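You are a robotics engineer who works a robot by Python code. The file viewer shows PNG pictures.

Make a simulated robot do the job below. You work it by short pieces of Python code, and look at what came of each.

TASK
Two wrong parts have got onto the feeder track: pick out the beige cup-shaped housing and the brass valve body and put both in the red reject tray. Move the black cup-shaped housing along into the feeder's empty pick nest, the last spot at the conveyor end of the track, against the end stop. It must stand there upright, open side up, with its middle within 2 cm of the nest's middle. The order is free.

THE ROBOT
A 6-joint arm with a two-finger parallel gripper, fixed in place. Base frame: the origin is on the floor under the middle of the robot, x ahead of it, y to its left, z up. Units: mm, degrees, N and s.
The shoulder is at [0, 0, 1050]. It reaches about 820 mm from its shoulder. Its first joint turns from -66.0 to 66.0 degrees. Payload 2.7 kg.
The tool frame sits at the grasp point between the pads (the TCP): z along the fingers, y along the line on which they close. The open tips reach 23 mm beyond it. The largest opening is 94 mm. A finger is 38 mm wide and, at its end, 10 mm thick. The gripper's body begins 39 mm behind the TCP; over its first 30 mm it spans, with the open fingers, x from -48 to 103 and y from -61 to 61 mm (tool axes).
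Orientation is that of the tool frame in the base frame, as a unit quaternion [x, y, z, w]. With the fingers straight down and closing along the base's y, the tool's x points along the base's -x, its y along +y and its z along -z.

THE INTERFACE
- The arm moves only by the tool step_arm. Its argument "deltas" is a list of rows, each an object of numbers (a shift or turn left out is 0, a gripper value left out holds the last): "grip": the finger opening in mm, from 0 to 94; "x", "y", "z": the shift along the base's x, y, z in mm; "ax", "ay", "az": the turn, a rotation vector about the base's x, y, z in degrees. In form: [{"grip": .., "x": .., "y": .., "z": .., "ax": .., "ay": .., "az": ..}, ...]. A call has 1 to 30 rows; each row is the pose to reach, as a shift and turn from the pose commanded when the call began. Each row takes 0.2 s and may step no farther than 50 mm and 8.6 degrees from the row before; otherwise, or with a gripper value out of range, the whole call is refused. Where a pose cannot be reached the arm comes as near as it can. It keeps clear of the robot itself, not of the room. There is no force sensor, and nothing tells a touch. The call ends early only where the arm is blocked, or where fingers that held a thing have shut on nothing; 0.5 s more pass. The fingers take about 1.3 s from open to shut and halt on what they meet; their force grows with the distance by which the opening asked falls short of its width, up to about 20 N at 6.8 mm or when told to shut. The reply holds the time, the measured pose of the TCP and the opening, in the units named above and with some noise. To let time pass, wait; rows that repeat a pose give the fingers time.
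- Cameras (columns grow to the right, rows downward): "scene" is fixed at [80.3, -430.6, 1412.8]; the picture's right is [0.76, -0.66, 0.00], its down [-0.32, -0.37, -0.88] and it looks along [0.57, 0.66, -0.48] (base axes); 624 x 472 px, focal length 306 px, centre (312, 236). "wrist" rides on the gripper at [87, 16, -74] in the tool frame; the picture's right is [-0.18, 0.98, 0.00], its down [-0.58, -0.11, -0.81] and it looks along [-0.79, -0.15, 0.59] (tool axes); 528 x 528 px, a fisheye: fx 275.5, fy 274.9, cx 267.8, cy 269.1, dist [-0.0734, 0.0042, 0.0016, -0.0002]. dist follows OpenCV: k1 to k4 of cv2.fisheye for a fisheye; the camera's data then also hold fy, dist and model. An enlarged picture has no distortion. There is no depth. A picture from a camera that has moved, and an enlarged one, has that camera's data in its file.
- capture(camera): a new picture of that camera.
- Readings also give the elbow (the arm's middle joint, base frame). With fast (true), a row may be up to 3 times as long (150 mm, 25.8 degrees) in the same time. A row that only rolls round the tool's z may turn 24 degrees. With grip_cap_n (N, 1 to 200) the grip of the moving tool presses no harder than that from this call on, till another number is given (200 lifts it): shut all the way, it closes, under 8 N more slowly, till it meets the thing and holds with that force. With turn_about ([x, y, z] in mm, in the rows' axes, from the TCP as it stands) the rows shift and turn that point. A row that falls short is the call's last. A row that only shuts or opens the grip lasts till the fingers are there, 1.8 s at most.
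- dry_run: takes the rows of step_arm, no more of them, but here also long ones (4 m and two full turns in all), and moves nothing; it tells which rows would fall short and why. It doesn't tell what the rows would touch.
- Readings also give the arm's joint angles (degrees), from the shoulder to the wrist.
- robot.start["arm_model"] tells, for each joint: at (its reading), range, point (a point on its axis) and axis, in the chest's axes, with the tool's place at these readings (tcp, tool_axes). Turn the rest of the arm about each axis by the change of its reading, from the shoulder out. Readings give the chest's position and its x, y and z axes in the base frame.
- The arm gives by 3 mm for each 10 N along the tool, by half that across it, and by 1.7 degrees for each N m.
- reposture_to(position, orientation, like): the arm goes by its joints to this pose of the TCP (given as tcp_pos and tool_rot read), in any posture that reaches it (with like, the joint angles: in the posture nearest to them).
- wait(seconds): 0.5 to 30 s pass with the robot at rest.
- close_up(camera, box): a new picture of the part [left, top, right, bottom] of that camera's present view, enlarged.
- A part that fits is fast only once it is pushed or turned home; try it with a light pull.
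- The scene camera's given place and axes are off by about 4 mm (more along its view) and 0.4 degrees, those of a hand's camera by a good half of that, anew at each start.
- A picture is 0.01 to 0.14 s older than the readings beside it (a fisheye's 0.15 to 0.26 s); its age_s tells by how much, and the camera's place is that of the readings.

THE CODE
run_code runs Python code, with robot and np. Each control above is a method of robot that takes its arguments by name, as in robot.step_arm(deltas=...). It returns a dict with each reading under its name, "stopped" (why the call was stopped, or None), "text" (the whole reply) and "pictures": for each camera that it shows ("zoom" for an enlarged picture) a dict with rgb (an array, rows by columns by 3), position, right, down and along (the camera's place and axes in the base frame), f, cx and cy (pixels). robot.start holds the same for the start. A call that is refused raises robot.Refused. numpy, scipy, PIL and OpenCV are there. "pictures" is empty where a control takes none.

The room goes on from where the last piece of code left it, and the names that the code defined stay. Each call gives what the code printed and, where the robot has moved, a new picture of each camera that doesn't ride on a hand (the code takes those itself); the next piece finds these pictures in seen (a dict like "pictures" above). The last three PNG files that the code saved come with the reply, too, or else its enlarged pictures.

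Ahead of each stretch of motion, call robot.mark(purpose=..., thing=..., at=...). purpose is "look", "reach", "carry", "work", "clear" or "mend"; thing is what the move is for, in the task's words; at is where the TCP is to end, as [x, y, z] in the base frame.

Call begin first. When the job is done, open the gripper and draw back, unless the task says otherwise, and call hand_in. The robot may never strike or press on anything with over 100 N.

Request:
begin()

```text
The code runs in /workdir/runs/start0.
time_s: 0.0
tcp_pos: [402.4, -81.7, 1199.7]
tool_rot: [-0.001, 1.0, 0.0, 0.001]
finger_gap: 94.0
joint angles: [4.7, 10.5, 0.0, 82.3, 0.1, 87.1, -4.7]
elbow: [88.4, -8.1, 1359.4]
chest position: [0.4, 0.3, 1050.7]
chest axes: [[1.0, 0.0, 0.0], [0.0, 1.0, 0.0], [0.0, 0.0, 1.0]]
at 0 s; pictures: scene
```

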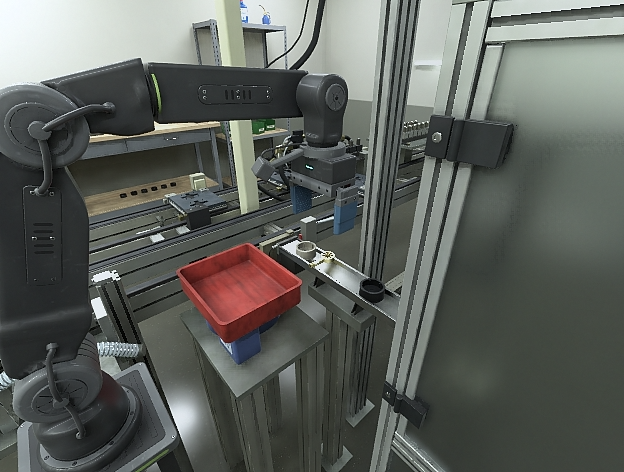

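```python
from PIL import Image
print(robot.start.keys())
print(robot.start['arm_model'])
print(robot.start['text'])
r=robot.close_up(camera="scene", box=[250,200,410,320])
z1=r['pictures']['zoom']
print({k:v for k,v in z1.items() if k!='rgb'}, z1['rgb'].shape)
Image.fromarray(z1['rgb']).save('z1.png')
r=robot.capture(camera="wrist")
w0=r['pictures']['wrist']
print({k:v for k,v in w0.items() if k!='rgb'})
Image.fromarray(w0['rgb']).resize((1056,1056),Image.LANCZOS).save('w0.png')
```

```text
dict_keys(['stopped', 'text', 'time_s', 'tcp_pos', 'tool_rot', 'finger_gap', 'joint angles', 'elbow', 'chest position', 'chest axes', 'pictures', 'arm_model'])
{'at': [4.7, 10.51, 0.0, 82.27, 0.06, 87.14, -4.66], 'range': [[-64.0, 64.0], [-84.0, 118.0], [0.0, 0.0], [2.0, 147.0], [-164.0, 164.0], [-115.0, 115.0], [-172.0, 172.0]], 'point': [[0.0, 0.0, -117.0], [0.0, 0.0, 0.0], [17.4, -1.4, 94.4], [85.8, -7.0, 309.5], [189.1, -15.5, 332.7], [401.7, -81.8, 322.1], [401.8, -81.7, 257.1]], 'axis': [[0.0, 0.0, -1.0], [0.0819, 0.9966, 0.0], [0.0, 0.0, 0.0], [0.0819, 0.9966, 0.0], [0.9955, -0.0818, -0.0485], [0.0819, 0.9966, 0.0011], [0.0014, 0.001, -1.0]], 'slides': [False, False, False, False, False, False, False], 'tcp': [402.0, -81.6, 150.1], 'tool_axes': [[-1.0, 0.0008, -0.0014], [0.0008, 1.0, 0.001], [0.0014, 0.001, -1.0]]}
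time_s: 0.0
tcp_pos: [402.4, -81.7, 1199.7]
tool_rot: [-0.001, 1.0, 0.0, 0.001]
finger_gap: 94.0
joint angles: [4.7, 10.5, 0.0, 82.3, 0.1, 87.1, -4.7]
elbow: [88.4, -8.1, 1359.4]
chest position: [0.4, 0.3, 1050.7]
chest axes: [[1.0, 0.0, 0.0], [0.0, 1.0, 0.0], [0.0, 0.0, 1.0]]
{'position': array([  80.3, -430.6, 1412.8]), 'right': array([ 0.7554, -0.6553,  0.    ]), 'down': array([-0.3167, -0.3651, -0.8754]), 'along': array([ 0.5737,  0.6613, -0.4833]), 'f': 1194.5, 'cx': 241.8, 'cy': 142.4, 'age_s': 0.041} (472, 624, 3)
{'position': array([ 315.9,  -65.2, 1273.7]), 'right': array([0.1851, 0.9828, 0.0012]), 'down': array([ 0.5793, -0.1101,  0.8077]), 'along': array([ 0.7938, -0.1488, -0.5896]), 'f': 275.5, 'cx': 267.8, 'cy': 269.1, 'fy': 274.9, 'dist': array([-0.0734,  0.0042,  0.0016, -0.0002]), 'model': 'fisheye', 'age_s': 0.213}
at 0 s; pictures: z1.png, w0.png
```

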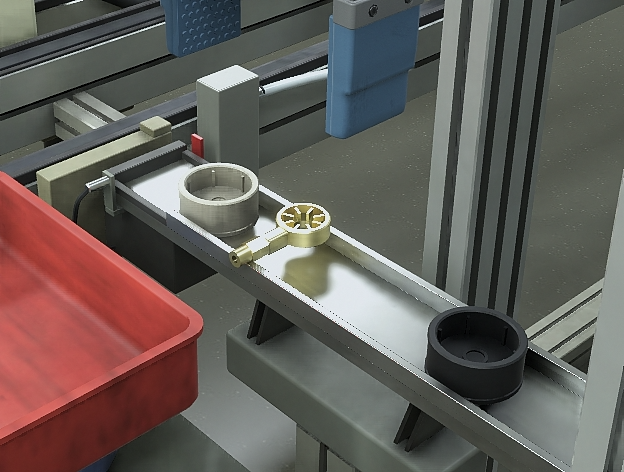

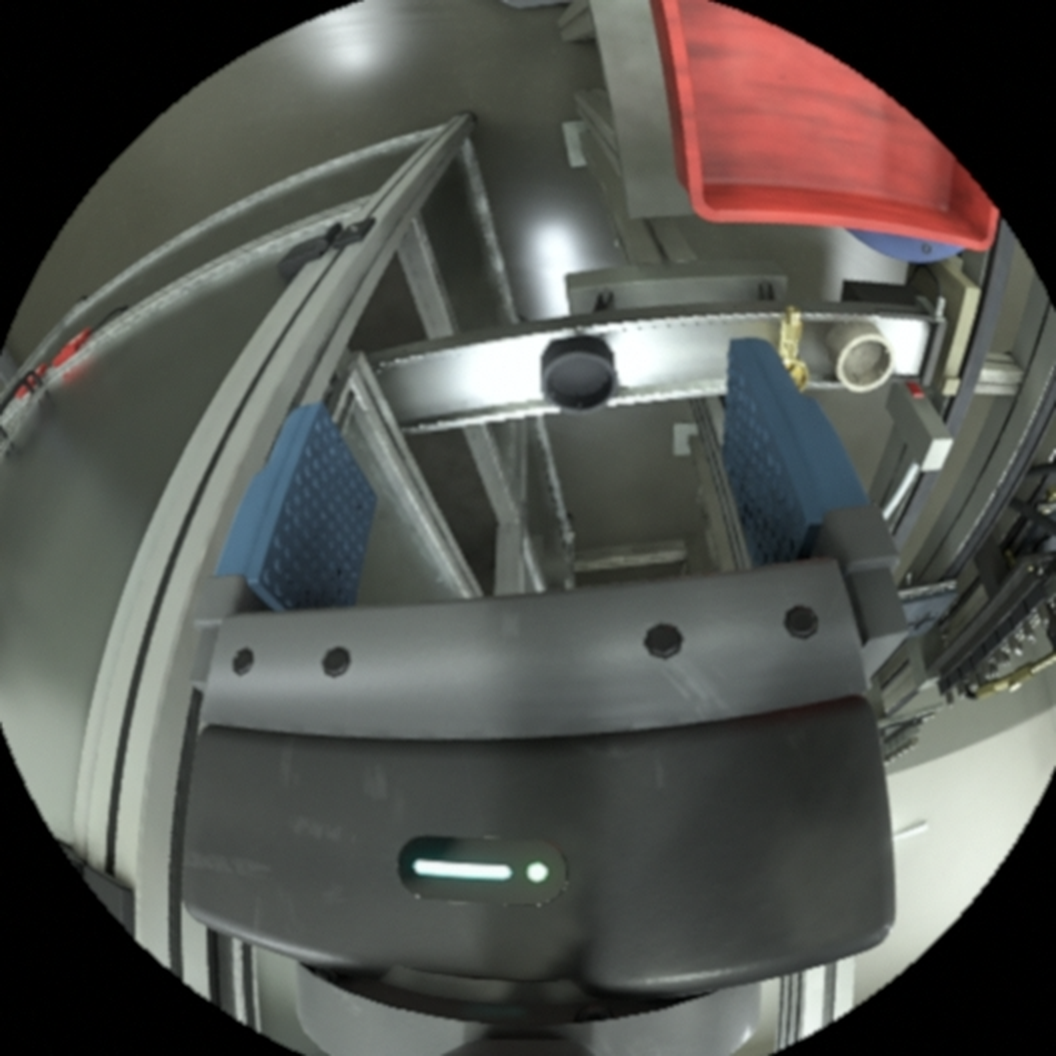

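```python
import cv2
def ray(p,u,v):
    if p.get('model')=='fisheye':
        K=np.array([[p['f'],0,p['cx']],[0,p['fy'],p['cy']],[0,0,1.]])
        xd=(u-p['cx'])/p['f']; yd=(v-p['cy'])/p['fy']
        td=np.hypot(xd,yd); t=td; k=p['dist']
        for i in range(30):
            t=td/(1+k[0]*t**2+k[1]*t**4+k[2]*t**6+k[3]*t**8)
        d=np.array([xd/td*np.sin(t),yd/td*np.sin(t),np.cos(t)])
    else:
        d=np.array([(u-p['cx'])/p['f'],(v-p['cy'])/p.get('fy',p['f']),1.])
    R=np.array([p['right'],p['down'],p['along']]).T
    d=R@d
    return np.array(p['position'],float),d/np.linalg.norm(d)
def proj(p,X):
    R=np.array([p['right'],p['down'],p['along']])
    c=(np.atleast_2d(X)-p['position'])@R.T
    if p.get('model')=='fisheye':
        r=np.hypot(c[:,0],c[:,1]); t=np.arctan2(r,c[:,2]);k=p['dist']
        td=t*(1+k[0]*t**2+k[1]*t**4+k[2]*t**6+k[3]*t**8)
        return np.c_[p['cx']+p['f']*td*c[:,0]/r,p['cy']+p['fy']*td*c[:,1]/r]
    return np.c_[p['cx']+p['f']*c[:,0]/c[:,2],p['cy']+p.get('fy',p['f'])*c[:,1]/c[:,2]]
def tri(*obs):
    A=np.zeros((3,3));b=np.zeros(3);rs=[]
    for p,u,v in obs:
        o,d=ray(p,u,v);M=np.eye(3)-np.outer(d,d);A+=M;b+=M@o;rs.append((o,M))
    X=np.linalg.solve(A,b)
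    return X.round(1),[round(float(np.linalg.norm(M@(X-o))),1) for o,M in rs]
def onz(p,u,v,z):
    o,d=ray(p,u,v);return (o+d*(z-o[2])/d[2]).round(1)
def zoom(cam,box,name,s=1.5):
    p=robot.close_up(camera=cam,box=box)['pictures']['zoom']
    im=Image.fromarray(p['rgb']); im.save(name)
    return p
s0=robot.start['pictures']['scene']
zs=zoom('scene',[270,215,350,275],'a.png')
zw=zoom('wrist',[370,120,490,240],'b.png')
zw2=zoom('wrist',[240,140,340,240],'c.png')
for p in (zs,zw,zw2): print({k:v for k,v in p.items() if k!='rgb'},p['rgb'].shape)
```

```text
{'position': array([  80.3, -430.6, 1412.8]), 'right': array([ 0.7554, -0.6553,  0.    ]), 'down': array([-0.3167, -0.3651, -0.8754]), 'along': array([ 0.5737,  0.6613, -0.4833]), 'f': 2388.9, 'cx': 327.6, 'cy': 165.8, 'age_s': 0.041} (472, 624, 3)
{'position': array([ 315.9,  -65.2, 1273.7]), 'right': array([0.1851, 0.9828, 0.0012]), 'down': array([ 0.5793, -0.1101,  0.8077]), 'along': array([ 0.7938, -0.1488, -0.5896]), 'f': 503.1, 'cx': -199.2, 'cy': 536.6, 'age_s': 0.213} (528, 528, 3)
{'position': array([ 315.9,  -65.2, 1273.7]), 'right': array([0.1851, 0.9828, 0.0012]), 'down': array([ 0.5793, -0.1101,  0.8077]), 'along': array([ 0.7938, -0.1488, -0.5896]), 'f': 1232.5, 'cx': 148.8, 'cy': 659.3, 'age_s': 0.213} (528, 528, 3)
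at 0 s; pictures: a.png, b.png, c.png
```

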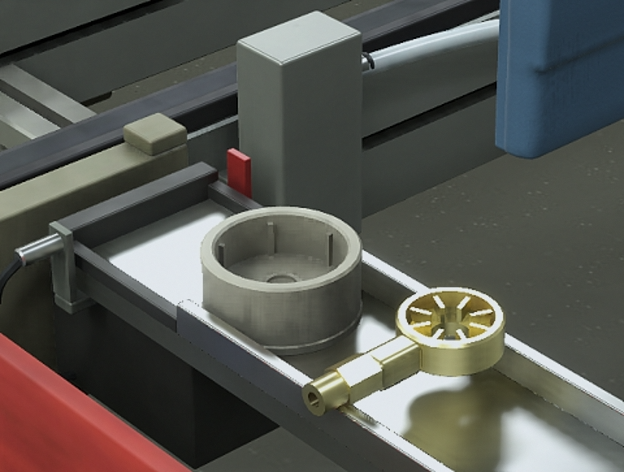

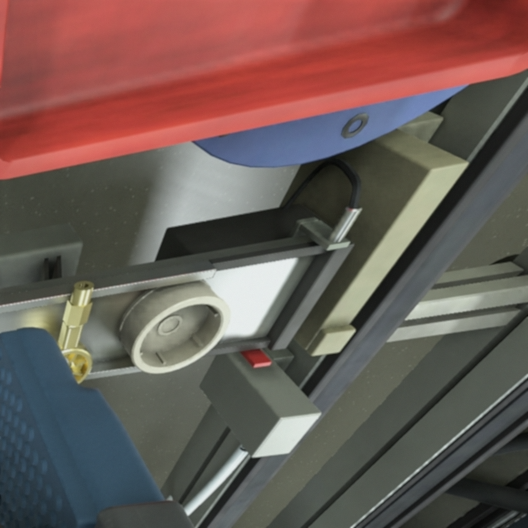

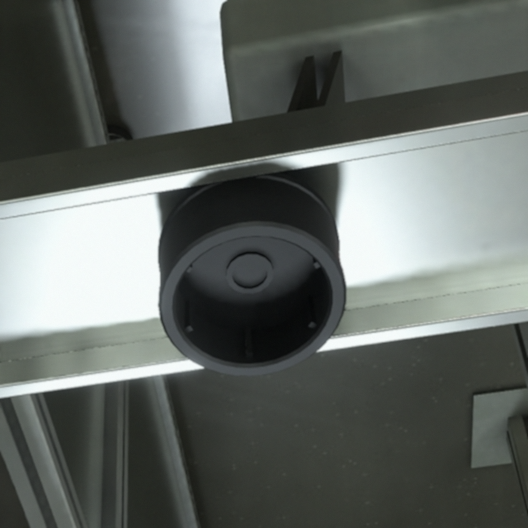

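```python
print('beige',tri((zs,281.5,249),(zw,180,334)))
print('black',tri((z1,477,342),(zw2,253,298)))
print('valve tip',tri((zs,313,399),(zw,84,285)))
print('post top corners',tri((zs,276,59),(zw,251,456)), tri((zs,237,41),(zw,321,413)),tri((zs,276,59),(zw,280,419)))
print('stop near',tri((zs,62,224),(zw,346,247)))
print('stop far',tri((zs,209,166),(zw,282,347)))
print('rail end',tri((zs,183,302),(zw,213,266)))
print('tray corner',tri((s0,301,281),(w0,706/2,216/2)))
print('tray corner',tri((s0,247,243),(w0,990/2,246/2)))
zs2=zoom('scene',[165,230,315,345],'a.png')
zs3=zoom('scene',[340,262,410,315],'b.png')
zs4=zoom('scene',[298,240,350,279],'c.png')
```

```text
beige (array([560.4, 153.2, 959.1]), [3.2, 3.2])
black (array([575.6, -79.5, 943.1]), [3.1, 3.1])
valve tip (array([518.5,  85.4, 946.9]), [2.3, 2.3])
post top corners (array([ 601.7,  189.6, 1022.1]), [11.5, 11.5]) (array([640.6, 276.4, 973.6]), [2.4, 2.4]) (array([634. , 242.3, 980.1]), [2.1, 2.1])
stop near (array([519.9, 234.1, 951. ]), [1.8, 1.8])
stop far (array([595.9, 240.8, 945.1]), [2.8, 2.8])
rail end (array([518.9, 159.5, 950.8]), [3.1, 3.1])
tray corner (array([426.2,   8.7, 987.4]), [1.7, 1.7])
tray corner (array([420.5, 231. , 991.7]), [0.9, 0.9])
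at 0 s; pictures: a.png, b.png, c.png
```

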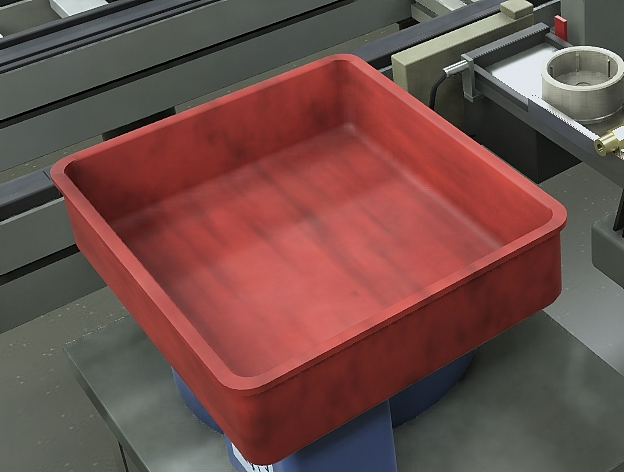

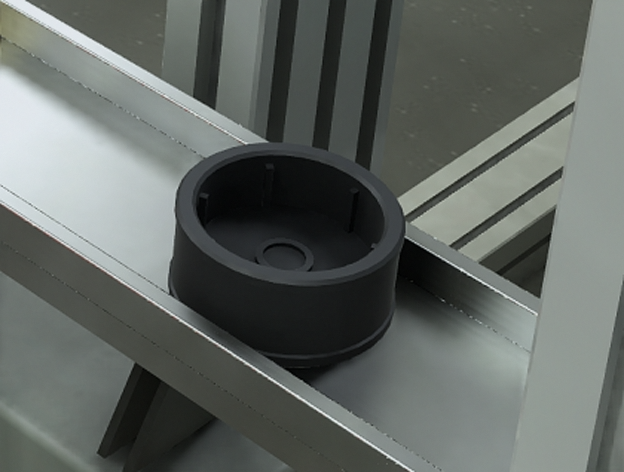

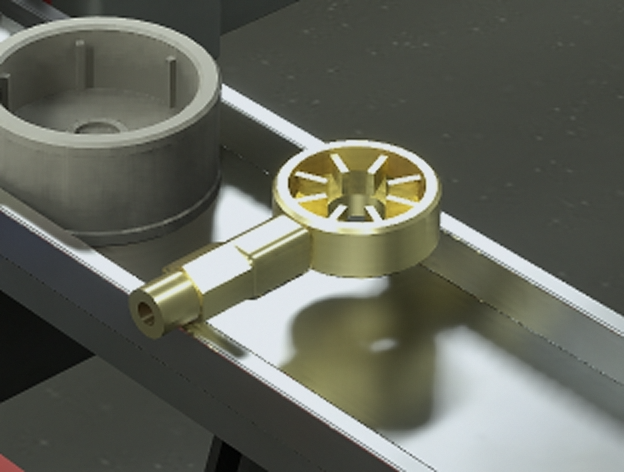

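```python
print('black',tri((zs3,290,214),(zw2,253,298)))
print('post foot',onz(s0,360,412,0),onz(w0,685/2,440/2,0))
print('door foot',onz(w0,468/2,120/2,0))
for z in (985,975):
  for uv in [(345,52),(572,212),(240,392),(46,168)]:
    print('tray',onz(zs2,*uv,z))
for z in (960,950,940):
    print('ring',onz(zs4,357,187,z),'beige',onz(zs,281.5,249,z), 'tip',onz(zs4,147,314,z-9))
zf=zoom('scene',[270,150,390,240],'a.png')
zt=zoom('scene',[262,218,322,263],'b.png')
```

```text
black (array([574.3, -79.7, 946.5]), [4.2, 4.2])
post foot [811.   69.1   0. ] [1586.2  193.6    0. ]
door foot [ 464.  -243.1    0. ]
tray [428.6 242.3 985. ]
tray [432.4   5.3 985. ]
tray [231.    1.3 985. ]
tray [227.1 238.7 985. ]
tray [436.8 258.  975. ]
tray [440.6  15.5 975. ]
tray [234.5  11.4 975. ]
tray [230.6 254.3 975. ]
ring [578.2  77.4 960. ] beige [563.3 152.1 960. ] tip [517.2  80.1 951. ]
ring [589.2  88.6 950. ] beige [574. 165. 950.] tip [526.7  91.1 941. ]
ring [600.2  99.8 940. ] beige [584.7 177.9 940. ] tip [536.1 102.2 931. ]
at 0 s; pictures: a.png, b.png
```

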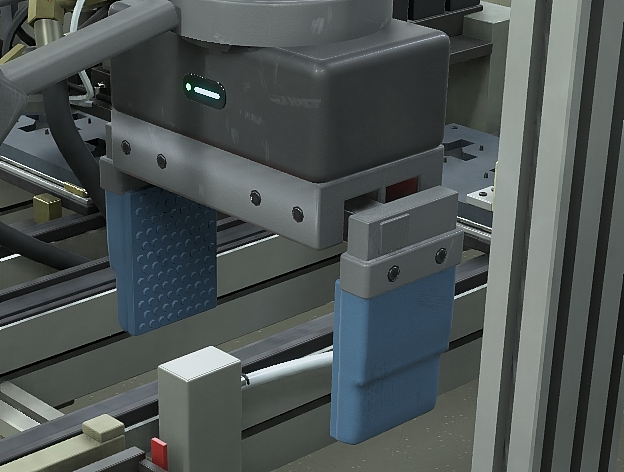

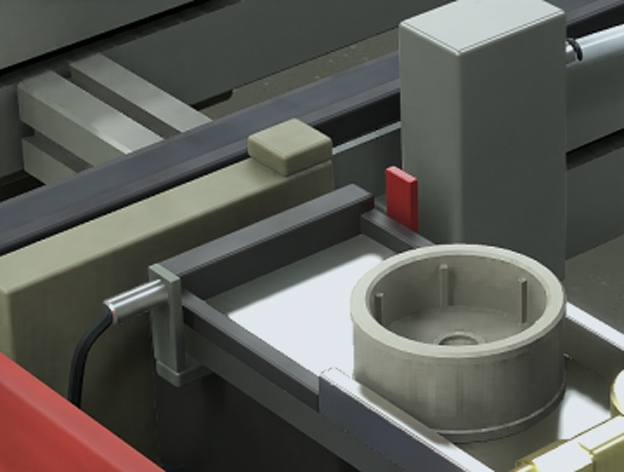

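```python
from scipy.spatial.transform import Rotation as Rot
from scipy.interpolate import splprep, splev
cmd={'p':np.array([402.1,-81.6,1200.0]),'R':Rot.from_quat([0,1,0,0]),'g':94.}
def rounded(pts,rad):
    pts=[np.array(p,float) for p in pts]; out=[pts[0]]
    for i in range(1,len(pts)-1):
        a,b,c=pts[i-1],pts[i],pts[i+1]
        la,lc=np.linalg.norm(a-b),np.linalg.norm(c-b)
        rr=rad[i-1] if hasattr(rad,'__len__') else rad
        ra=min(rr,la*(1 if i==1 else .5)); rc=min(rr,lc*(1 if i==len(pts)-2 else .5))
        p0=b+(a-b)/la*ra; p2=b+(c-b)/lc*rc
        for t in np.linspace(0,1,20): out.append((1-t)**2*p0+2*t*(1-t)*b+t*t*p2)
    out.append(pts[-1]); return np.array(out)
def plan(way,R=None,grip=None,vmax=40,rad=35,gspan=(0,1),rspan=(0,1),nmin=3):
    P=rounded([cmd['p']]+list(way),rad)
    s=np.r_[0,np.cumsum(np.linalg.norm(np.diff(P,axis=0),axis=1))];L=s[-1]
    rv=np.zeros(3) if R is None else (R*cmd['R'].inv()).as_rotvec(degrees=True)
    n=int(max(nmin,np.ceil(L*np.pi/2/vmax),np.ceil(np.linalg.norm(rv)*np.pi/2/7/(rspan[1]-rspan[0]))))
    rows=[]
    for i in range(1,n+1):
        f=(1-np.cos(np.pi*i/n))/2
        p=np.array([np.interp(f*L,s,P[:,k]) for k in range(3)])-cmd['p']
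        fr=np.clip((f-rspan[0])/(rspan[1]-rspan[0]),0,1)
        row=dict(x=float(p[0]),y=float(p[1]),z=float(p[2]),ax=float(rv[0]*fr),ay=float(rv[1]*fr),az=float(rv[2]*fr))
        if grip is not None and f>=gspan[0]: row['grip']=float(grip)
        rows.append(row)
    return rows
def go(way,R=None,grip=None,**k):
    rows=plan(way,R,grip,**k)
    r=robot.step_arm(deltas=rows)
    cmd['p']=np.array(way[-1],float)
    if R is not None: cmd['R']=R
    if grip is not None: cmd['g']=grip
    print(r['stopped'],r['time_s'],r['tcp_pos'],r['tool_rot'],r['finger_gap'])
    return r
print(robot.dry_run(deltas=plan([[548,85,1095]],grip=60))['text'])
robot.mark(purpose='reach',thing='brass valve body',at=[548,85,1095])
r=go([[548,85,1095]],grip=60)
print(r['pictures'].keys())
w1=robot.capture(camera='wrist')['pictures']['wrist']
Image.fromarray(w1['rgb']).resize((1056,1056),Image.LANCZOS).save('w1.png')
```

```text
every row is in reach
None 2.4 [547.7, 84.5, 1094.2] [-0.001, 1.0, -0.001, 0.0] 59.8
dict_keys([])
at 2 s; pictures: scene, w1.png
```

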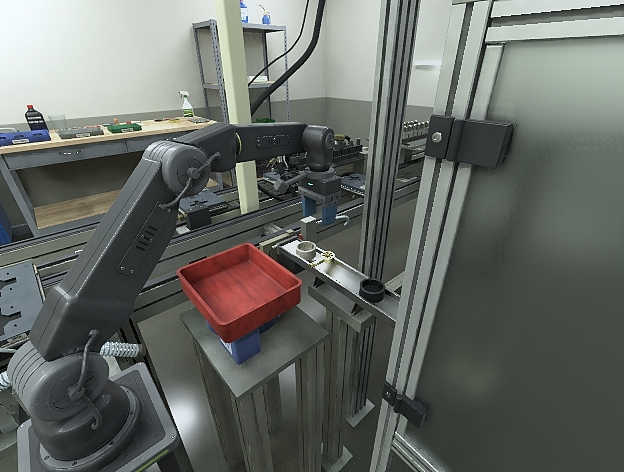

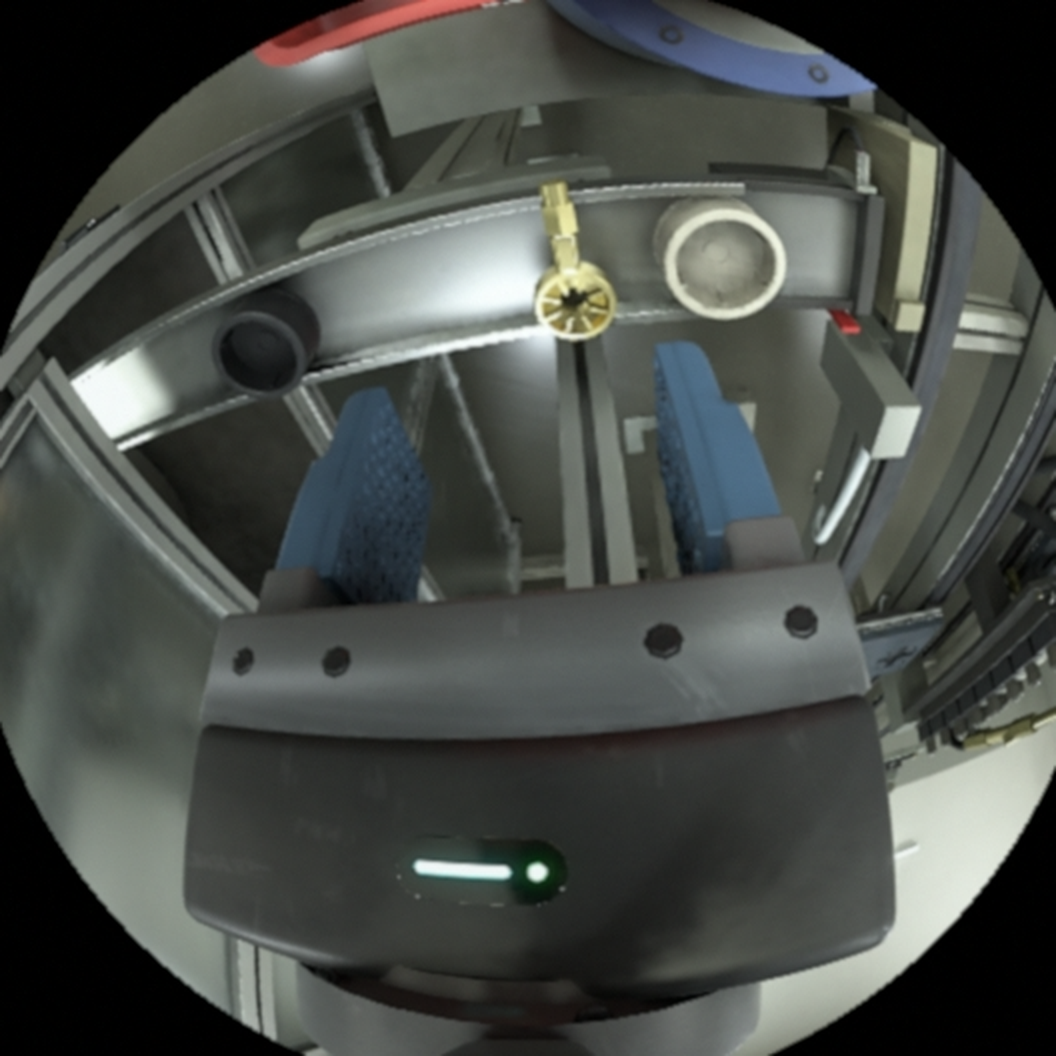

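```python
y1=zoom('wrist',[235,80,335,180],'a.png')
y2=zoom('wrist',[320,70,470,240],'b.png')
y3=zoom('wrist',[90,125,180,215],'c.png')
for p in (w1,y1,y2,y3): print({k:v for k,v in p.items() if k!='rgb'},p['rgb'].shape)
```

```text
{'position': array([ 461.2,  101.3, 1168.3]), 'right': array([ 0.1833,  0.983 , -0.0017]), 'down': array([ 0.5814, -0.107 ,  0.8066]), 'along': array([ 0.7927, -0.1487, -0.5911]), 'f': 275.5, 'cx': 267.8, 'cy': 269.1, 'fy': 274.9, 'dist': array([-0.0734,  0.0042,  0.0016, -0.0002]), 'model': 'fisheye', 'age_s': 0.216} (528, 528, 3)
{'position': array([ 461.2,  101.3, 1168.3]), 'right': array([ 0.1833,  0.983 , -0.0017]), 'down': array([ 0.5814, -0.107 ,  0.8066]), 'along': array([ 0.7927, -0.1487, -0.5911]), 'f': 946.5, 'cx': 184.8, 'cy': 849.0, 'age_s': 0.216} (528, 528, 3)
{'position': array([ 461.2,  101.3, 1168.3]), 'right': array([ 0.1833,  0.983 , -0.0017]), 'down': array([ 0.5814, -0.107 ,  0.8066]), 'along': array([ 0.7927, -0.1487, -0.5911]), 'f': 259.2, 'cx': -28.1, 'cy': 555.8, 'age_s': 0.216} (528, 528, 3)
{'position': array([ 461.2,  101.3, 1168.3]), 'right': array([ 0.1833,  0.983 , -0.0017]), 'down': array([ 0.5814, -0.107 ,  0.8066]), 'along': array([ 0.7927, -0.1487, -0.5911]), 'f': 884.0, 'cx': 826.9, 'cy': 692.1, 'age_s': 0.216} (528, 528, 3)
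at 2 s; pictures: a.png, b.png, c.png
```

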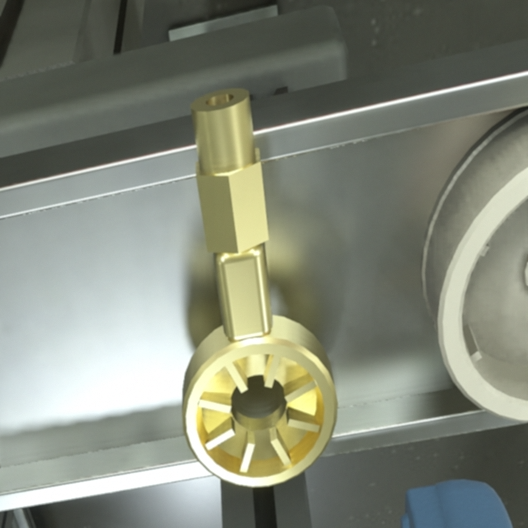

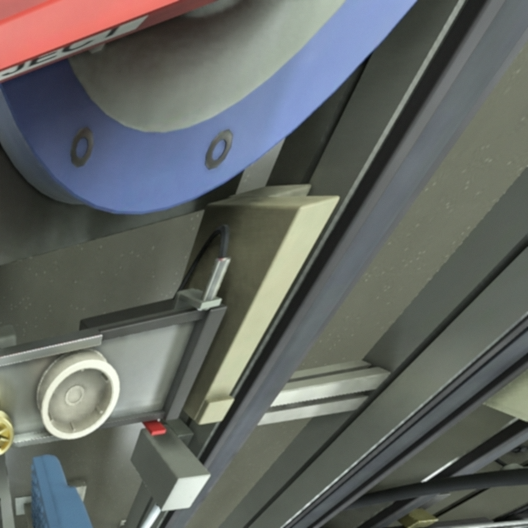

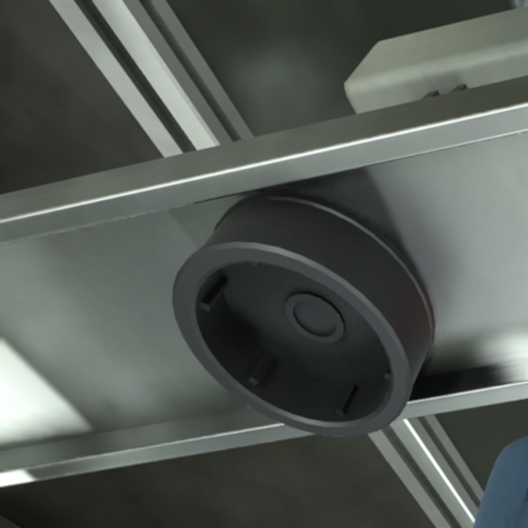

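```python
y4=zoom('wrist',[360,70,470,180],'a.png')
y5=zoom('wrist',[315,85,405,175],'b.png')
zg=zoom('scene',[280,175,360,235],'c.png')
```

```text
at 2 s; pictures: a.png, b.png, c.png
```

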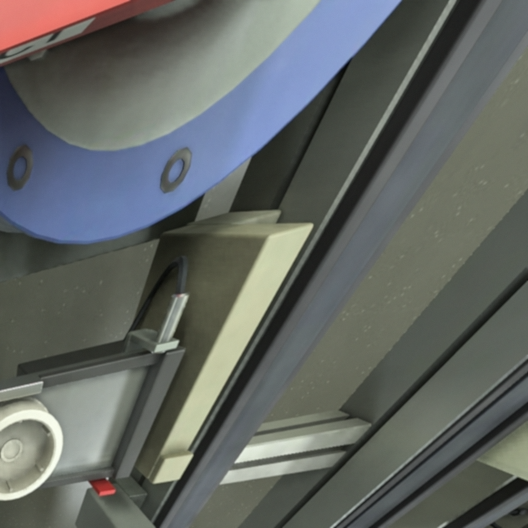

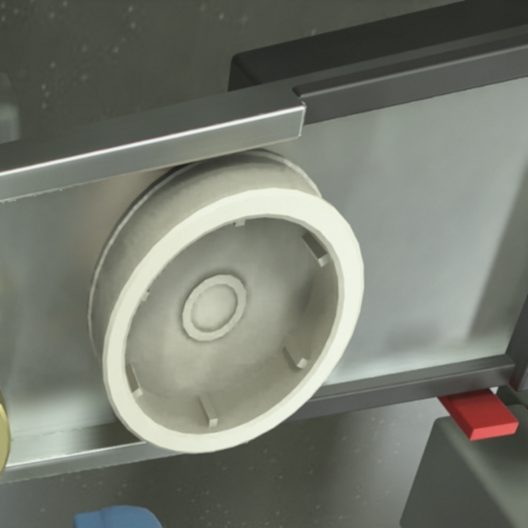

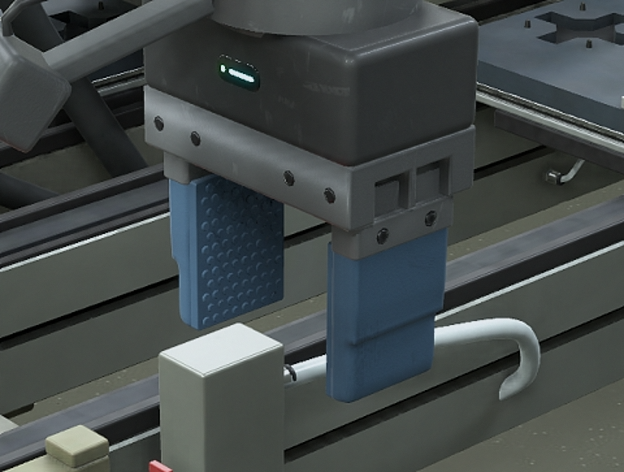

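```python
from scipy.optimize import least_squares
def big(p):
    q=dict(p); q['f']=p['f']*2;q['fy']=p['fy']*2;q['cx']=p['cx']*2+.5;q['cy']=p['cy']*2+.5; return q
W0,W1=big(w0),big(w1)
def iswrist(p): return np.linalg.norm(np.array(p['position'])-s0['position'])>1
def corr(p,c):
    c=c[6:12] if iswrist(p) else c[:6]
    R=np.array([p['right'],p['down'],p['along']]).T
    R2=R@Rot.from_rotvec(c[3:],degrees=True).as_matrix()
    q=dict(p);q['position']=p['position']+R@c[:3];q['right'],q['down'],q['along']=R2.T
    return q
pts={
'beige boss':[(zw,170,325),(y5,214,307),(zs,283,283)],
'black boss':[(zs3,284,256),(zw2,250,270),(y3,315,317)],
'tip':[(zs4,147,314),(y1,220,99),(zw,84,285)],
'ring':[(zs4,357,186),(y1,260,412)],
'rail end':[(zt,335,367),(y5,302,105)],
'flag':[(zt,401,174),(y5,494,432),(zw,262,364)],
'post--':[(zs,276,59),(W1,886,406),(zw,280,419)],
'post-+':[(zs,237,41),(W1,920,406),(zw,321,413)],
'post+-':[(zs,361,32),(W1,872,457),(zw,251,456)],
'post++':[(zs,319,12),(W1,905,455),(zw,291,452)],
'sensor':[(zt,109,312),(y4,181,295),(zw,354,208)],
}
Rt0=Rot.from_quat([-0.0007,1,0,0.0007]);Rt1=Rot.from_quat([-0.0005,1,-0.0007,0])
T0=(np.array([402.3,-81.7,1199.8]),Rt0);T1=(np.array([547.8,84.7,1094.4]),Rt1)
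gp={
's1':[(W0,243,660,T0),(zf,298,214,T0),(zg,330,195,T1)],
's2':[(W0,336,661,T0),(zf,256,198,T0),(zg,289,178,T1)],
's3':[(W0,663,640,T0),(zf,162,161,T0),(zg,195,139,T1)],
's4':[(W0,801,621,T0),(zf,126,147,T0),(zg,159,123,T1)]}
def rres(p,u,v,X,c):
    o,d=ray(corr(p,c),u,v); w=X-o; return w-d*(w@d)
def BA(pts,extra=None):
    names=list(pts);gn=list(gp)
    x0=np.r_[np.zeros(12),np.concatenate([tri(*pts[n])[0] for n in names]),[25,-40,-45,25,-25,-45,25,25,-45,25,40,-45]]
    def f(x):
        c=x[:12];res=[c[:3]/[3,3,5],c[3:6]/.3,c[6:9]/[1.8,1.8,2.5],c[9:12]/.2]
        for i,n in enumerate(names):
            X=x[12+3*i:15+3*i]
            for p,u,v in pts[n]: res.append(rres(p,u,v,X,c)/.7)
        k=12+3*len(names);G=x[k:].reshape(-1,3)
        for g,n in zip(G,gn):
            for p,u,v,T in gp[n]: res.append(rres(p,u,v,T[0]+T[1].apply(g),c)/.5)
        res.append(np.r_[G[0,1]+G[3,1],G[1,1]+G[2,1],G[0,0]-G[3,0],G[1,0]-G[2,0],G[0,0]-G[1,0],G[0,2]-G[3,2],G[1,2]-G[2,2]]/.2)
        if extra: res.append(extra(c))
        return np.concatenate(res)
    s=least_squares(f,x0);c=s.x[:12]
    sd=np.sqrt(np.diag(np.linalg.inv(s.jac.T@s.jac)))
    print('c',c.round(2),'cost',s.cost)
    out={}
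    for i,n in enumerate(names):
        X=s.x[12+3*i:15+3*i];out[n]=X
        print(n,X.round(1),sd[12+3*i:15+3*i].round(1),[round(float(np.linalg.norm(rres(p,u,v,X,c))),1) for p,u,v in pts[n]])
    print(s.x[-12:].reshape(4,3).round(1))
    return c,out
C,PT=BA(pts)
# overlay fingers
def draw(p,lines,name,s=2):
    im=cv2.resize(p['rgb'],None,fx=s,fy=s,interpolation=cv2.INTER_CUBIC).copy();q=corr(p,C)
    for L in lines:
        L=np.array(L,float);P=np.concatenate([np.linspace(L[i],L[i+1],8) for i in range(len(L)-1)])
        uv=(proj(q,P)+.5)*s-.5
        cv2.polylines(im,[np.round(uv*16).astype(np.int32)],False,(0,255,0),1,cv2.LINE_AA,4)
    Image.fromarray(im).save(name)
def fingers(T,g):
    L=[]
    for sg in (1,-1):
        a=sg*g/2;b=sg*(g/2+10)
        L.append(T[0]+T[1].apply([[19,a,-25],[19,a,23],[-19,a,23],[-19,a,-25]]))
        L.append(T[0]+T[1].apply([[19,a,23],[19,b,23],[-19,b,23],[-19,a,23]]))
    return L
draw(w1,fingers(T1,60),'a.png');draw(zg,fingers(T1,60),'b.png')
```

```text
c [-1.15  2.93 -0.92 -0.31 -0.11  0.28  0.57  1.05 -0.08 -0.02  0.25 -0.18] cost 25.604559234813536
beige boss [576.1 171.9 921.7] [2.3 1.1 2.5] [0.1, 0.1, 0.0]
black boss [579.7 -77.  920.6] [2.2 0.8 2.2] [0.3, 0.6, 0.5]
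tip [527.9  96.8 928.4] [2.1 0.7 2.2] [0.5, 0.3, 0.2]
ring [593.3  97.2 934.9] [2.2 0.8 2.3] [0.3, 0.3]
rail end [537.  183.5 925. ] [2.2 1.1 2.5] [1.8, 1.8]
flag [620.6 252.9 928.7] [2.6 1.9 2.8] [0.5, 0.3, 0.3]
post-- [660.3 275.3 951.7] [3.2 2.5 3.1] [0.5, 0.8, 1.3]
post-+ [666.3 310.4 945.5] [3.5 3.2 3.4] [0.3, 0.6, 0.8]
post+- [717.7 286.3 940.8] [3.5 2.6 3.1] [0.8, 1.2, 0.8]
post++ [722.7 321.8 936.9] [3.9 3.3 3.4] [1.0, 1.3, 1.0]
sensor [510.4 253.6 922.1] [2.1 1.5 2.5] [0.7, 0.5, 0.2]
[[ 26.1 -39.4 -47.3]
 [ 26.1 -21.6 -47.3]
 [ 26.1  21.6 -47.3]
 [ 26.1  39.4 -47.4]]
at 2 s; pictures: a.png, b.png
```

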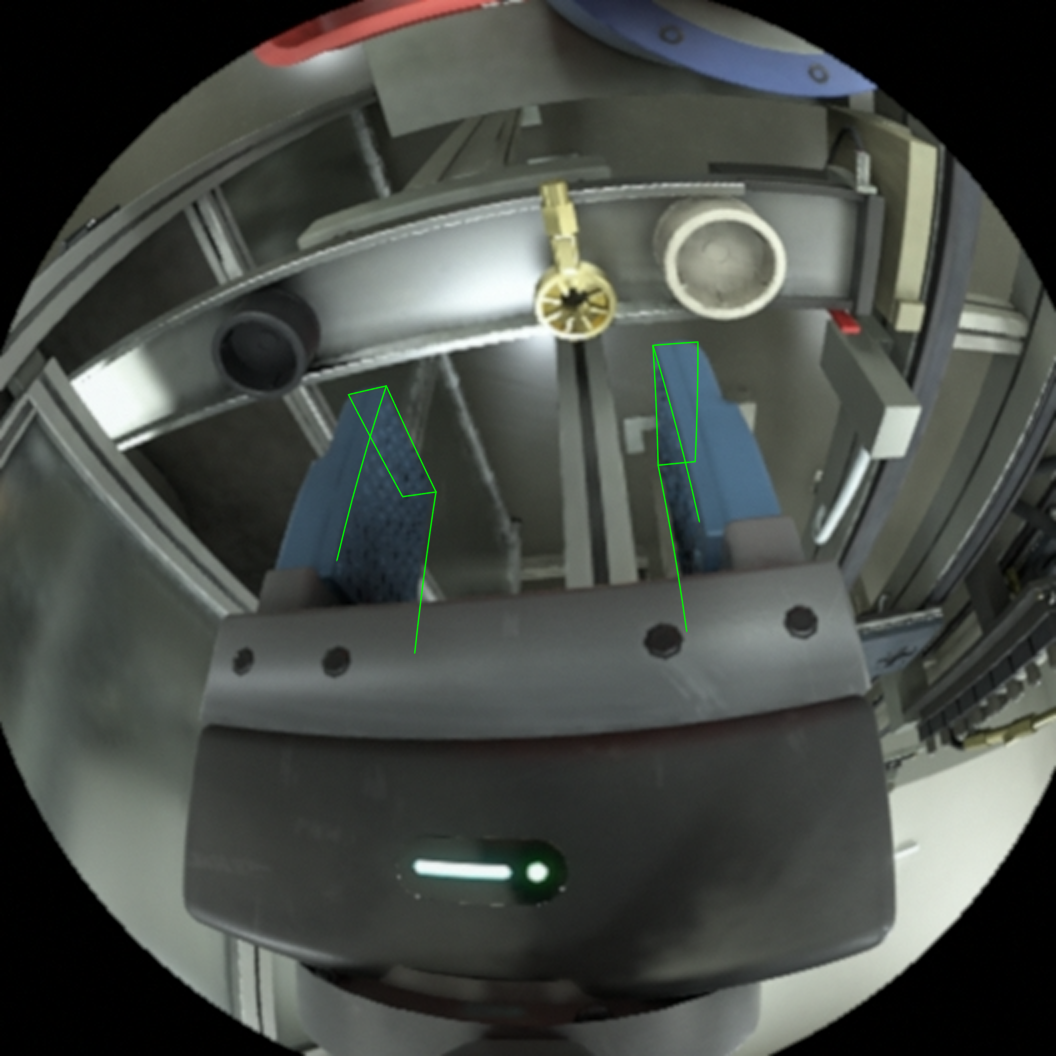

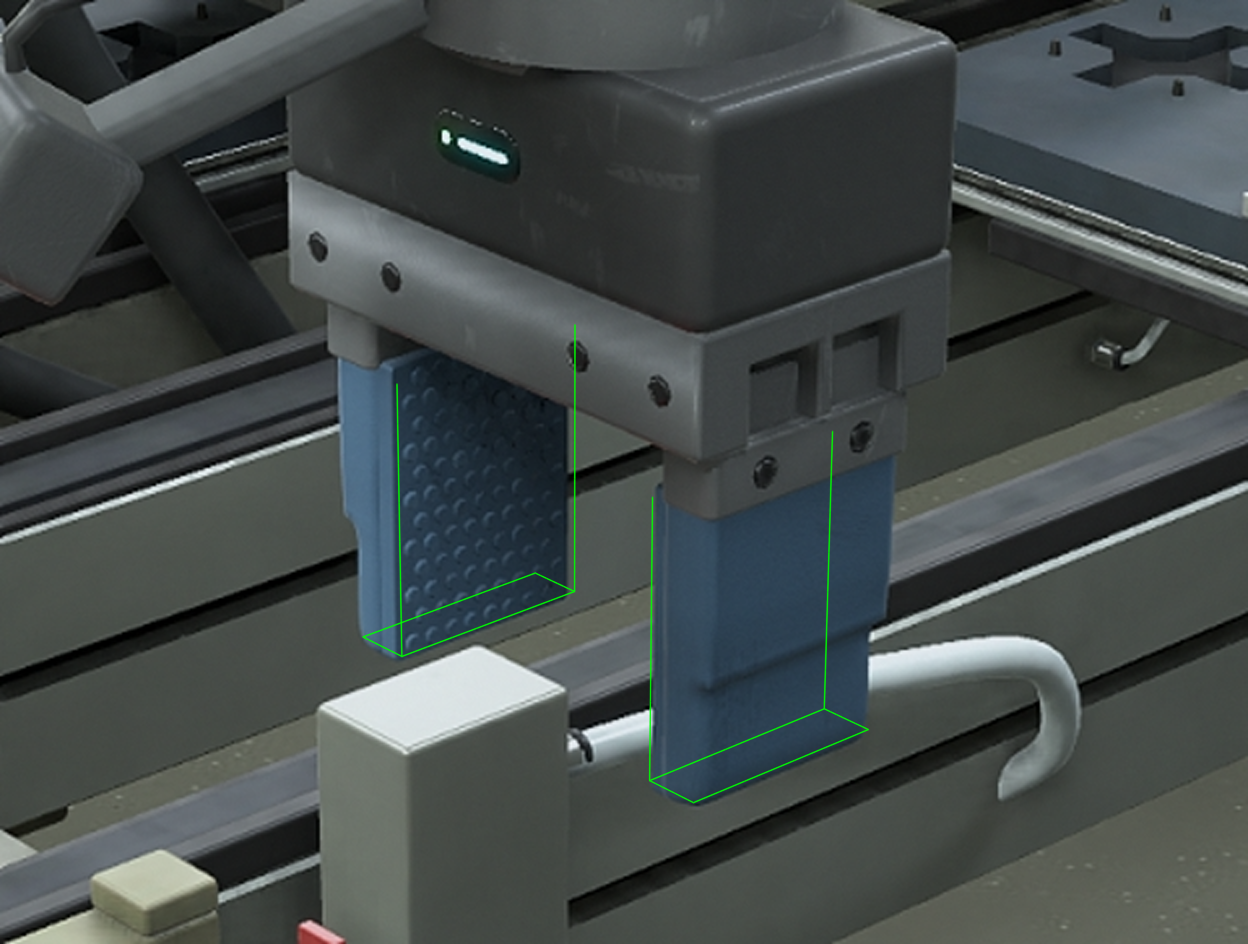

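```python
def oz(p,u,v,z): return onz(corr(p,C),u,v,z)
for z in (950,980,1000):
    print(z)
    for n in ['post--','post-+','post+-','post++']:
        print(n,[oz(*o,z)[:2] for o in pts[n]])
def ortho(p,z,x0,x1,y0,y1,s=4):
    xs=np.arange(x0,x1,1/s);ys=np.arange(y0,y1,1/s)
    X,Y=np.meshgrid(xs,ys,indexing='ij')
    uv=proj(corr(p,C),np.c_[X.ravel(),Y.ravel(),np.full(X.size,z)]).reshape(*X.shape,2).astype(np.float32)
    im=cv2.remap(p['rgb'],uv[...,0],uv[...,1],cv2.INTER_CUBIC)
    for x in range(int(np.ceil(x0/20)*20),x1,20):
        cv2.putText(im,str(x),(0,int((x-x0)*s)+4),0,.4,(0,255,0))
        for y in range(int(np.ceil(y0/20)*20),y1,20):
            cv2.drawMarker(im,(int((y-y0)*s),int((x-x0)*s)),(255,0,255),cv2.MARKER_CROSS,5)
    for y in range(int(np.ceil(y0/20)*20),y1,20): cv2.putText(im,str(y),(int((y-y0)*s)-10,10),0,.4,(0,255,0))
    return im
Image.fromarray(np.vstack([ortho(p,945,500,640,50,300,3) for p in (zs,zw,w1)])).save('a.png')
```

```text
950
post-- [array([661.7, 277.8]), array([661.1, 277. ]), array([663.5, 276.8])]
post-+ [array([660.2, 302.5]), array([661.4, 305.7]), array([662.5, 306.2])]
post+- [array([706.6, 273.3]), array([706. , 279.2]), array([706.8, 275.8])]
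post++ [array([706.1, 301. ]), array([706.2, 308.4]), array([707.8, 308.3])]
980
post-- [array([623.7, 231.6]), array([633.8, 253. ]), array([631.5, 245.2])]
post-+ [array([622.3, 254.7]), array([634.1, 277.7]), array([630.5, 271.9])]
post+- [array([665.7, 227.4]), array([672.6, 254.9]), array([670.8, 244.3])]
post++ [array([665.2, 253.3]), array([672.7, 280.1]), array([671.6, 273.8])]
1000
post-- [array([598.4, 200.8]), array([615.6, 237. ]), array([610.1, 224.2])]
post-+ [array([597. , 222.9]), array([615.9, 259.1]), array([609.2, 249.1])]
post+- [array([638.4, 196.8]), array([650.3, 238.7]), array([646.7, 223.3])]
post++ [array([637.9, 221.5]), array([650.4, 261.2]), array([647.5, 250.8])]
at 2 s; pictures: a.png
```

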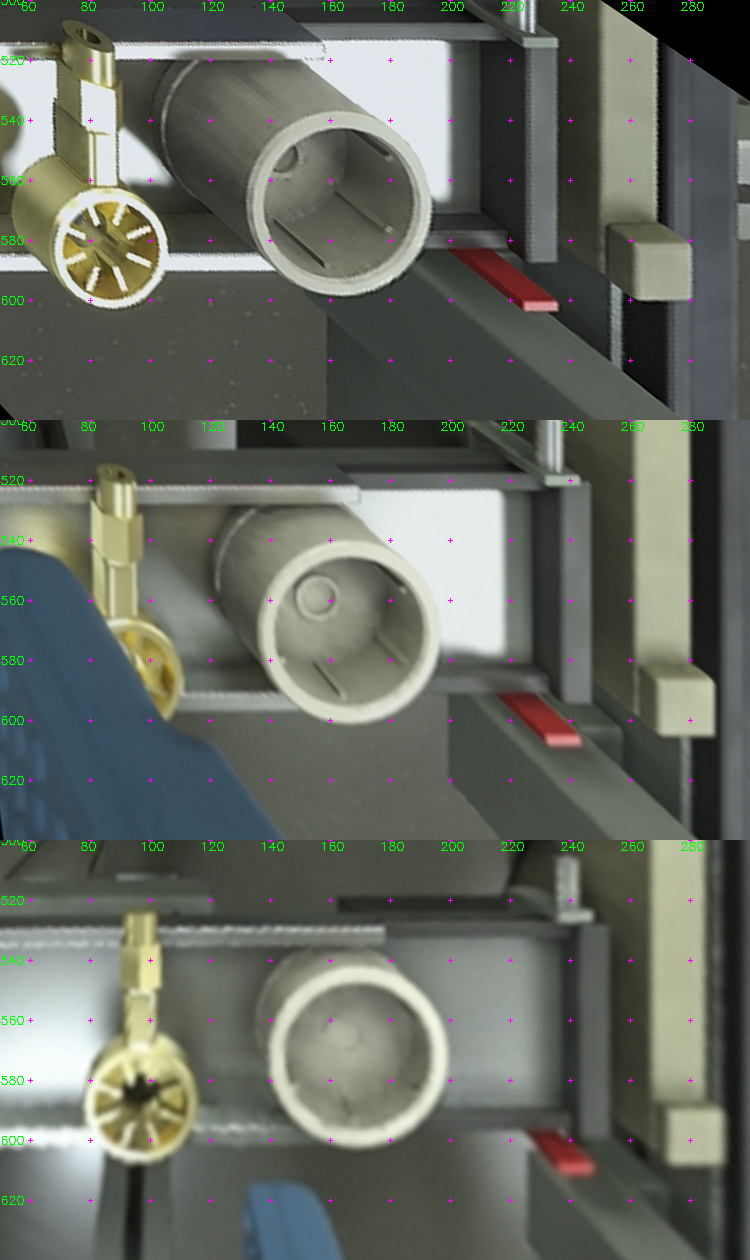

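```python
robot.mark(purpose='reach',thing='brass valve body',at=[589,97,945])
r=go([[589,97,985]],grip=49)
r=robot.capture(camera='wrist');w2=r['pictures']['wrist'];print(r['tcp_pos'],r['tool_rot'])
Image.fromarray(w2['rgb']).resize((1056,1056),Image.LANCZOS).save('w2.png')
x1=zoom('wrist',[210,50,360,200],'a.png')
Image.fromarray(np.vstack([ortho(p,921,500,640,50,300,3) for p in (zs,w1,w2)])).save('b.png')
```

```text
None 3.9 [589.0, 96.9, 984.7] [0.0, 1.0, -0.001, 0.0] 48.8
Traceback (most recent call last):
  File "code10", line 4, in <module>
    r=robot.capture(camera='wrist');w2=r['pictures']['wrist'];print(r['tcp_pos'],r['tool_rot'])
                                                                    ~^^^^^^^^^^^
KeyError: 'tcp_pos'
at 4 s; pictures: scene
```

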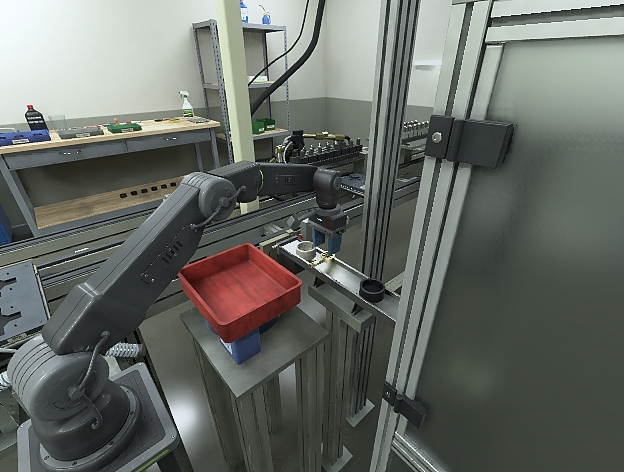

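```python
w2=robot.capture(camera='wrist')['pictures']['wrist']
print({k:v for k,v in w2.items() if k!='rgb'})
Image.fromarray(w2['rgb']).resize((1056,1056),Image.LANCZOS).save('w2.png')
x1=zoom('wrist',[215,90,345,220],'a.png')
Image.fromarray(np.vstack([ortho(p,921,500,640,50,300,3) for p in (zs,w1,w2)])).save('b.png')
```

```text
{'position': array([ 501.3,  113.4, 1059.5]), 'right': array([ 1.845e-01,  9.828e-01, -3.000e-04]), 'down': array([ 0.5805, -0.1088,  0.807 ]), 'along': array([ 0.7931, -0.149 , -0.5906]), 'f': 275.5, 'cx': 267.8, 'cy': 269.1, 'fy': 274.9, 'dist': array([-0.0734,  0.0042,  0.0016, -0.0002]), 'model': 'fisheye', 'age_s': 0.228}
at 4 s; pictures: w2.png, a.png, b.png
```

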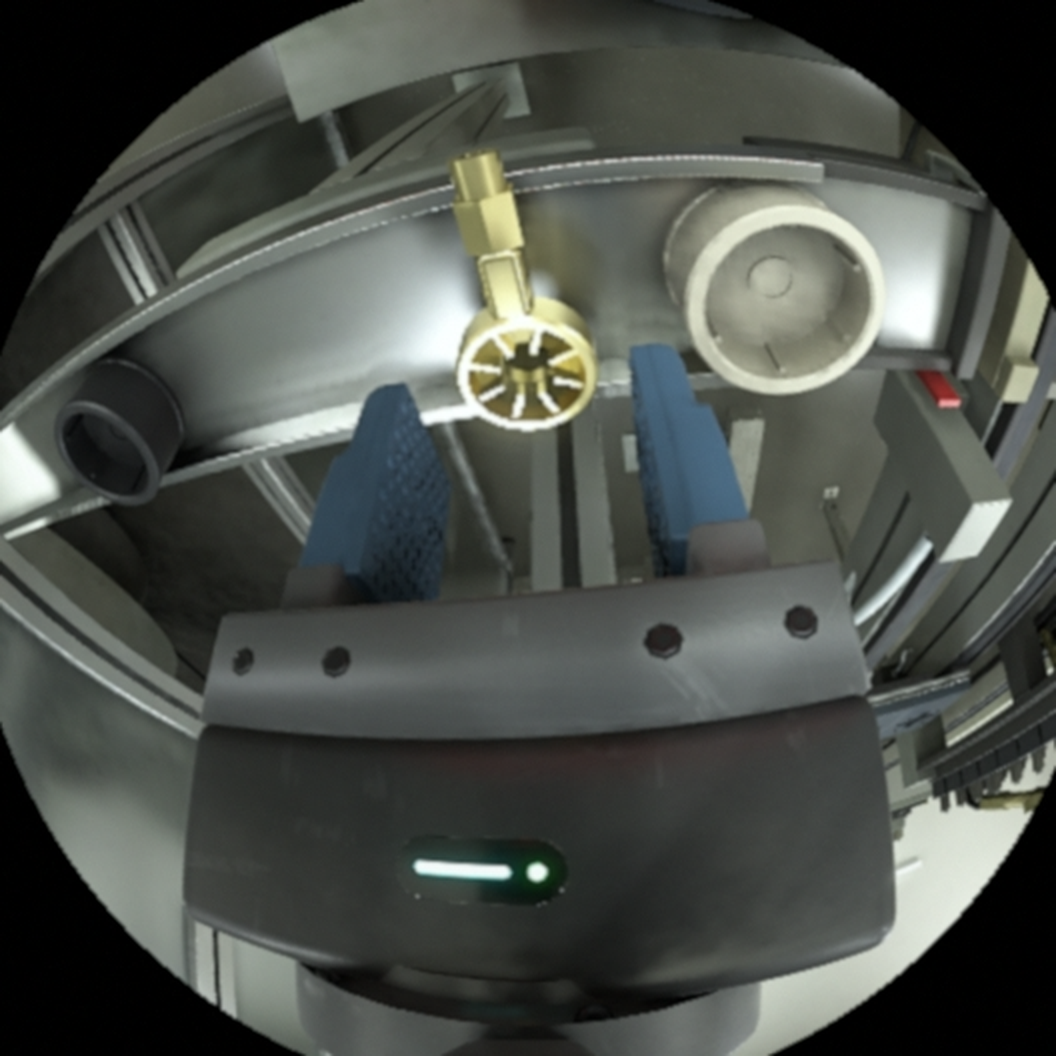

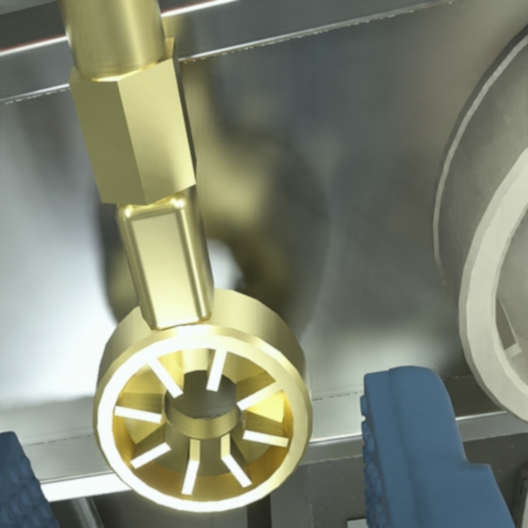

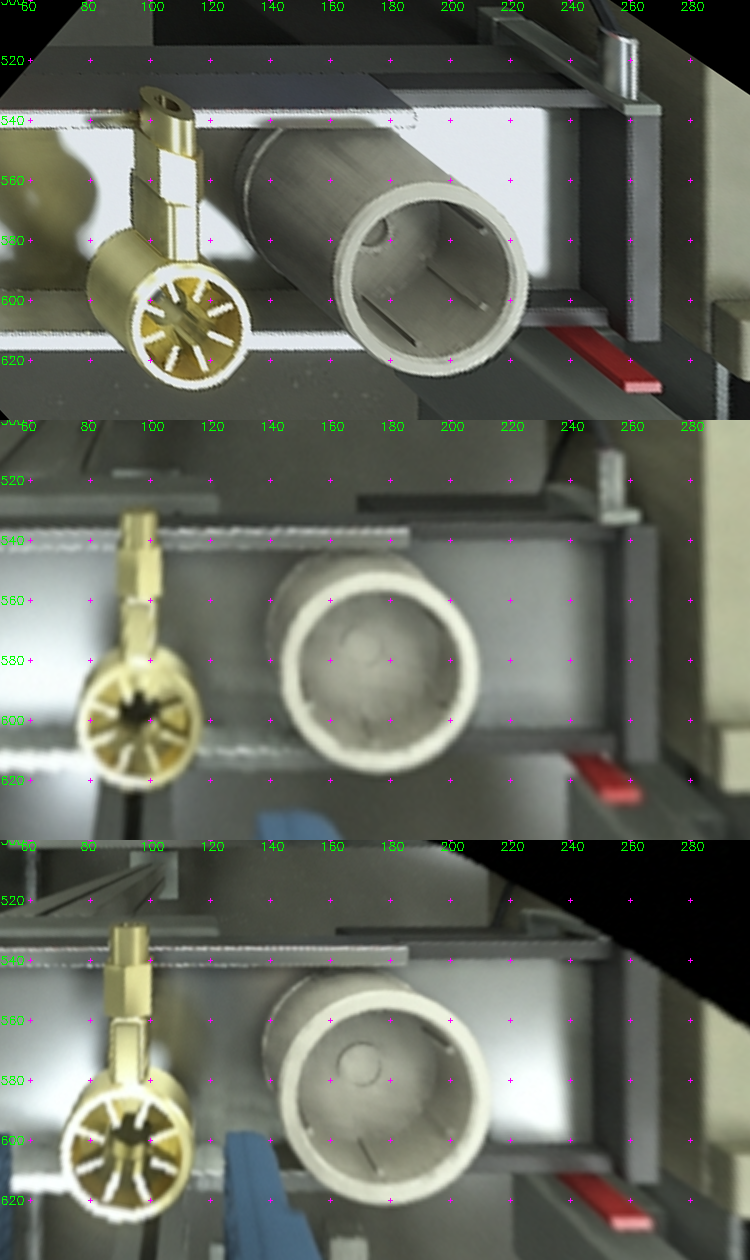

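```python
W2=big(w2)
for n in ['post--','post-+','post+-','post++']: pts.pop(n,None)
pts['ring'].append((x1,203,424)); pts['beige boss'].append((W2,770,276)); pts['rail end']=[(y5,302,105),(W2,821,165),(zw,213,266)]
pts['flag'].append((W2,950,403))
pts['post--']=[(zs,276,59),(W1,886,406),(zw,280,419),(W2,974,503)]
C,PT=BA(pts)
print('ring from w2',oz(x1,203,424,935), oz(x1,94,420,934),oz(x1,313,420,934))
zt0=zoom('scene',[165,230,315,345],'c.png')
for z in (965,):
    Image.fromarray(np.hstack([ortho(p,z,220,480,0,300,2) for p in (zs2,w0)])).save('a.png')
    Image.fromarray(np.vstack([ortho(p,z,400,480,0,300,3) for p in (zs2,w0,w1)])).save('b.png')
```

```text
c [-1.31  3.19 -1.98 -0.32 -0.04  0.36  0.91  1.1   0.12  0.04  0.18 -0.18] cost 20.57676062071219
beige boss [575.6 170.9 921.5] [2.2 0.9 2.4] [0.6, 1.1, 0.7, 1.7]
black boss [580.1 -77.4 919.5] [2.2 0.8 2.1] [0.2, 0.5, 0.3]
tip [528.4  96.9 927.4] [2.1 0.7 2.2] [0.0, 0.1, 0.1]
ring [593.3  96.1 934.8] [2.2 0.6 2.2] [0.4, 1.4, 1.0]
rail end [538.  188.  915.1] [2.1 1.3 3. ] [0.5, 0.6, 0.3]
flag [621.6 253.4 927.5] [2.6 1.9 2.6] [0.1, 0.0, 0.3, 0.4]
sensor [510.9 253.7 921.4] [2.1 1.5 2.5] [0.2, 0.2, 0.1]
post-- [664.8 279.2 946.8] [2.9 2.2 2.6] [1.1, 0.8, 1.3, 1.3]
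[[ 25.2 -39.7 -46.9]
 [ 25.2 -21.8 -46.8]
 [ 25.2  21.7 -46.8]
 [ 25.2  39.7 -46.9]]
ring from w2 [593.2  95.  935. ] [589.4  75.2 934. ] [596.7 115.1 934. ]
at 4 s; pictures: c.png, a.png, b.png
```

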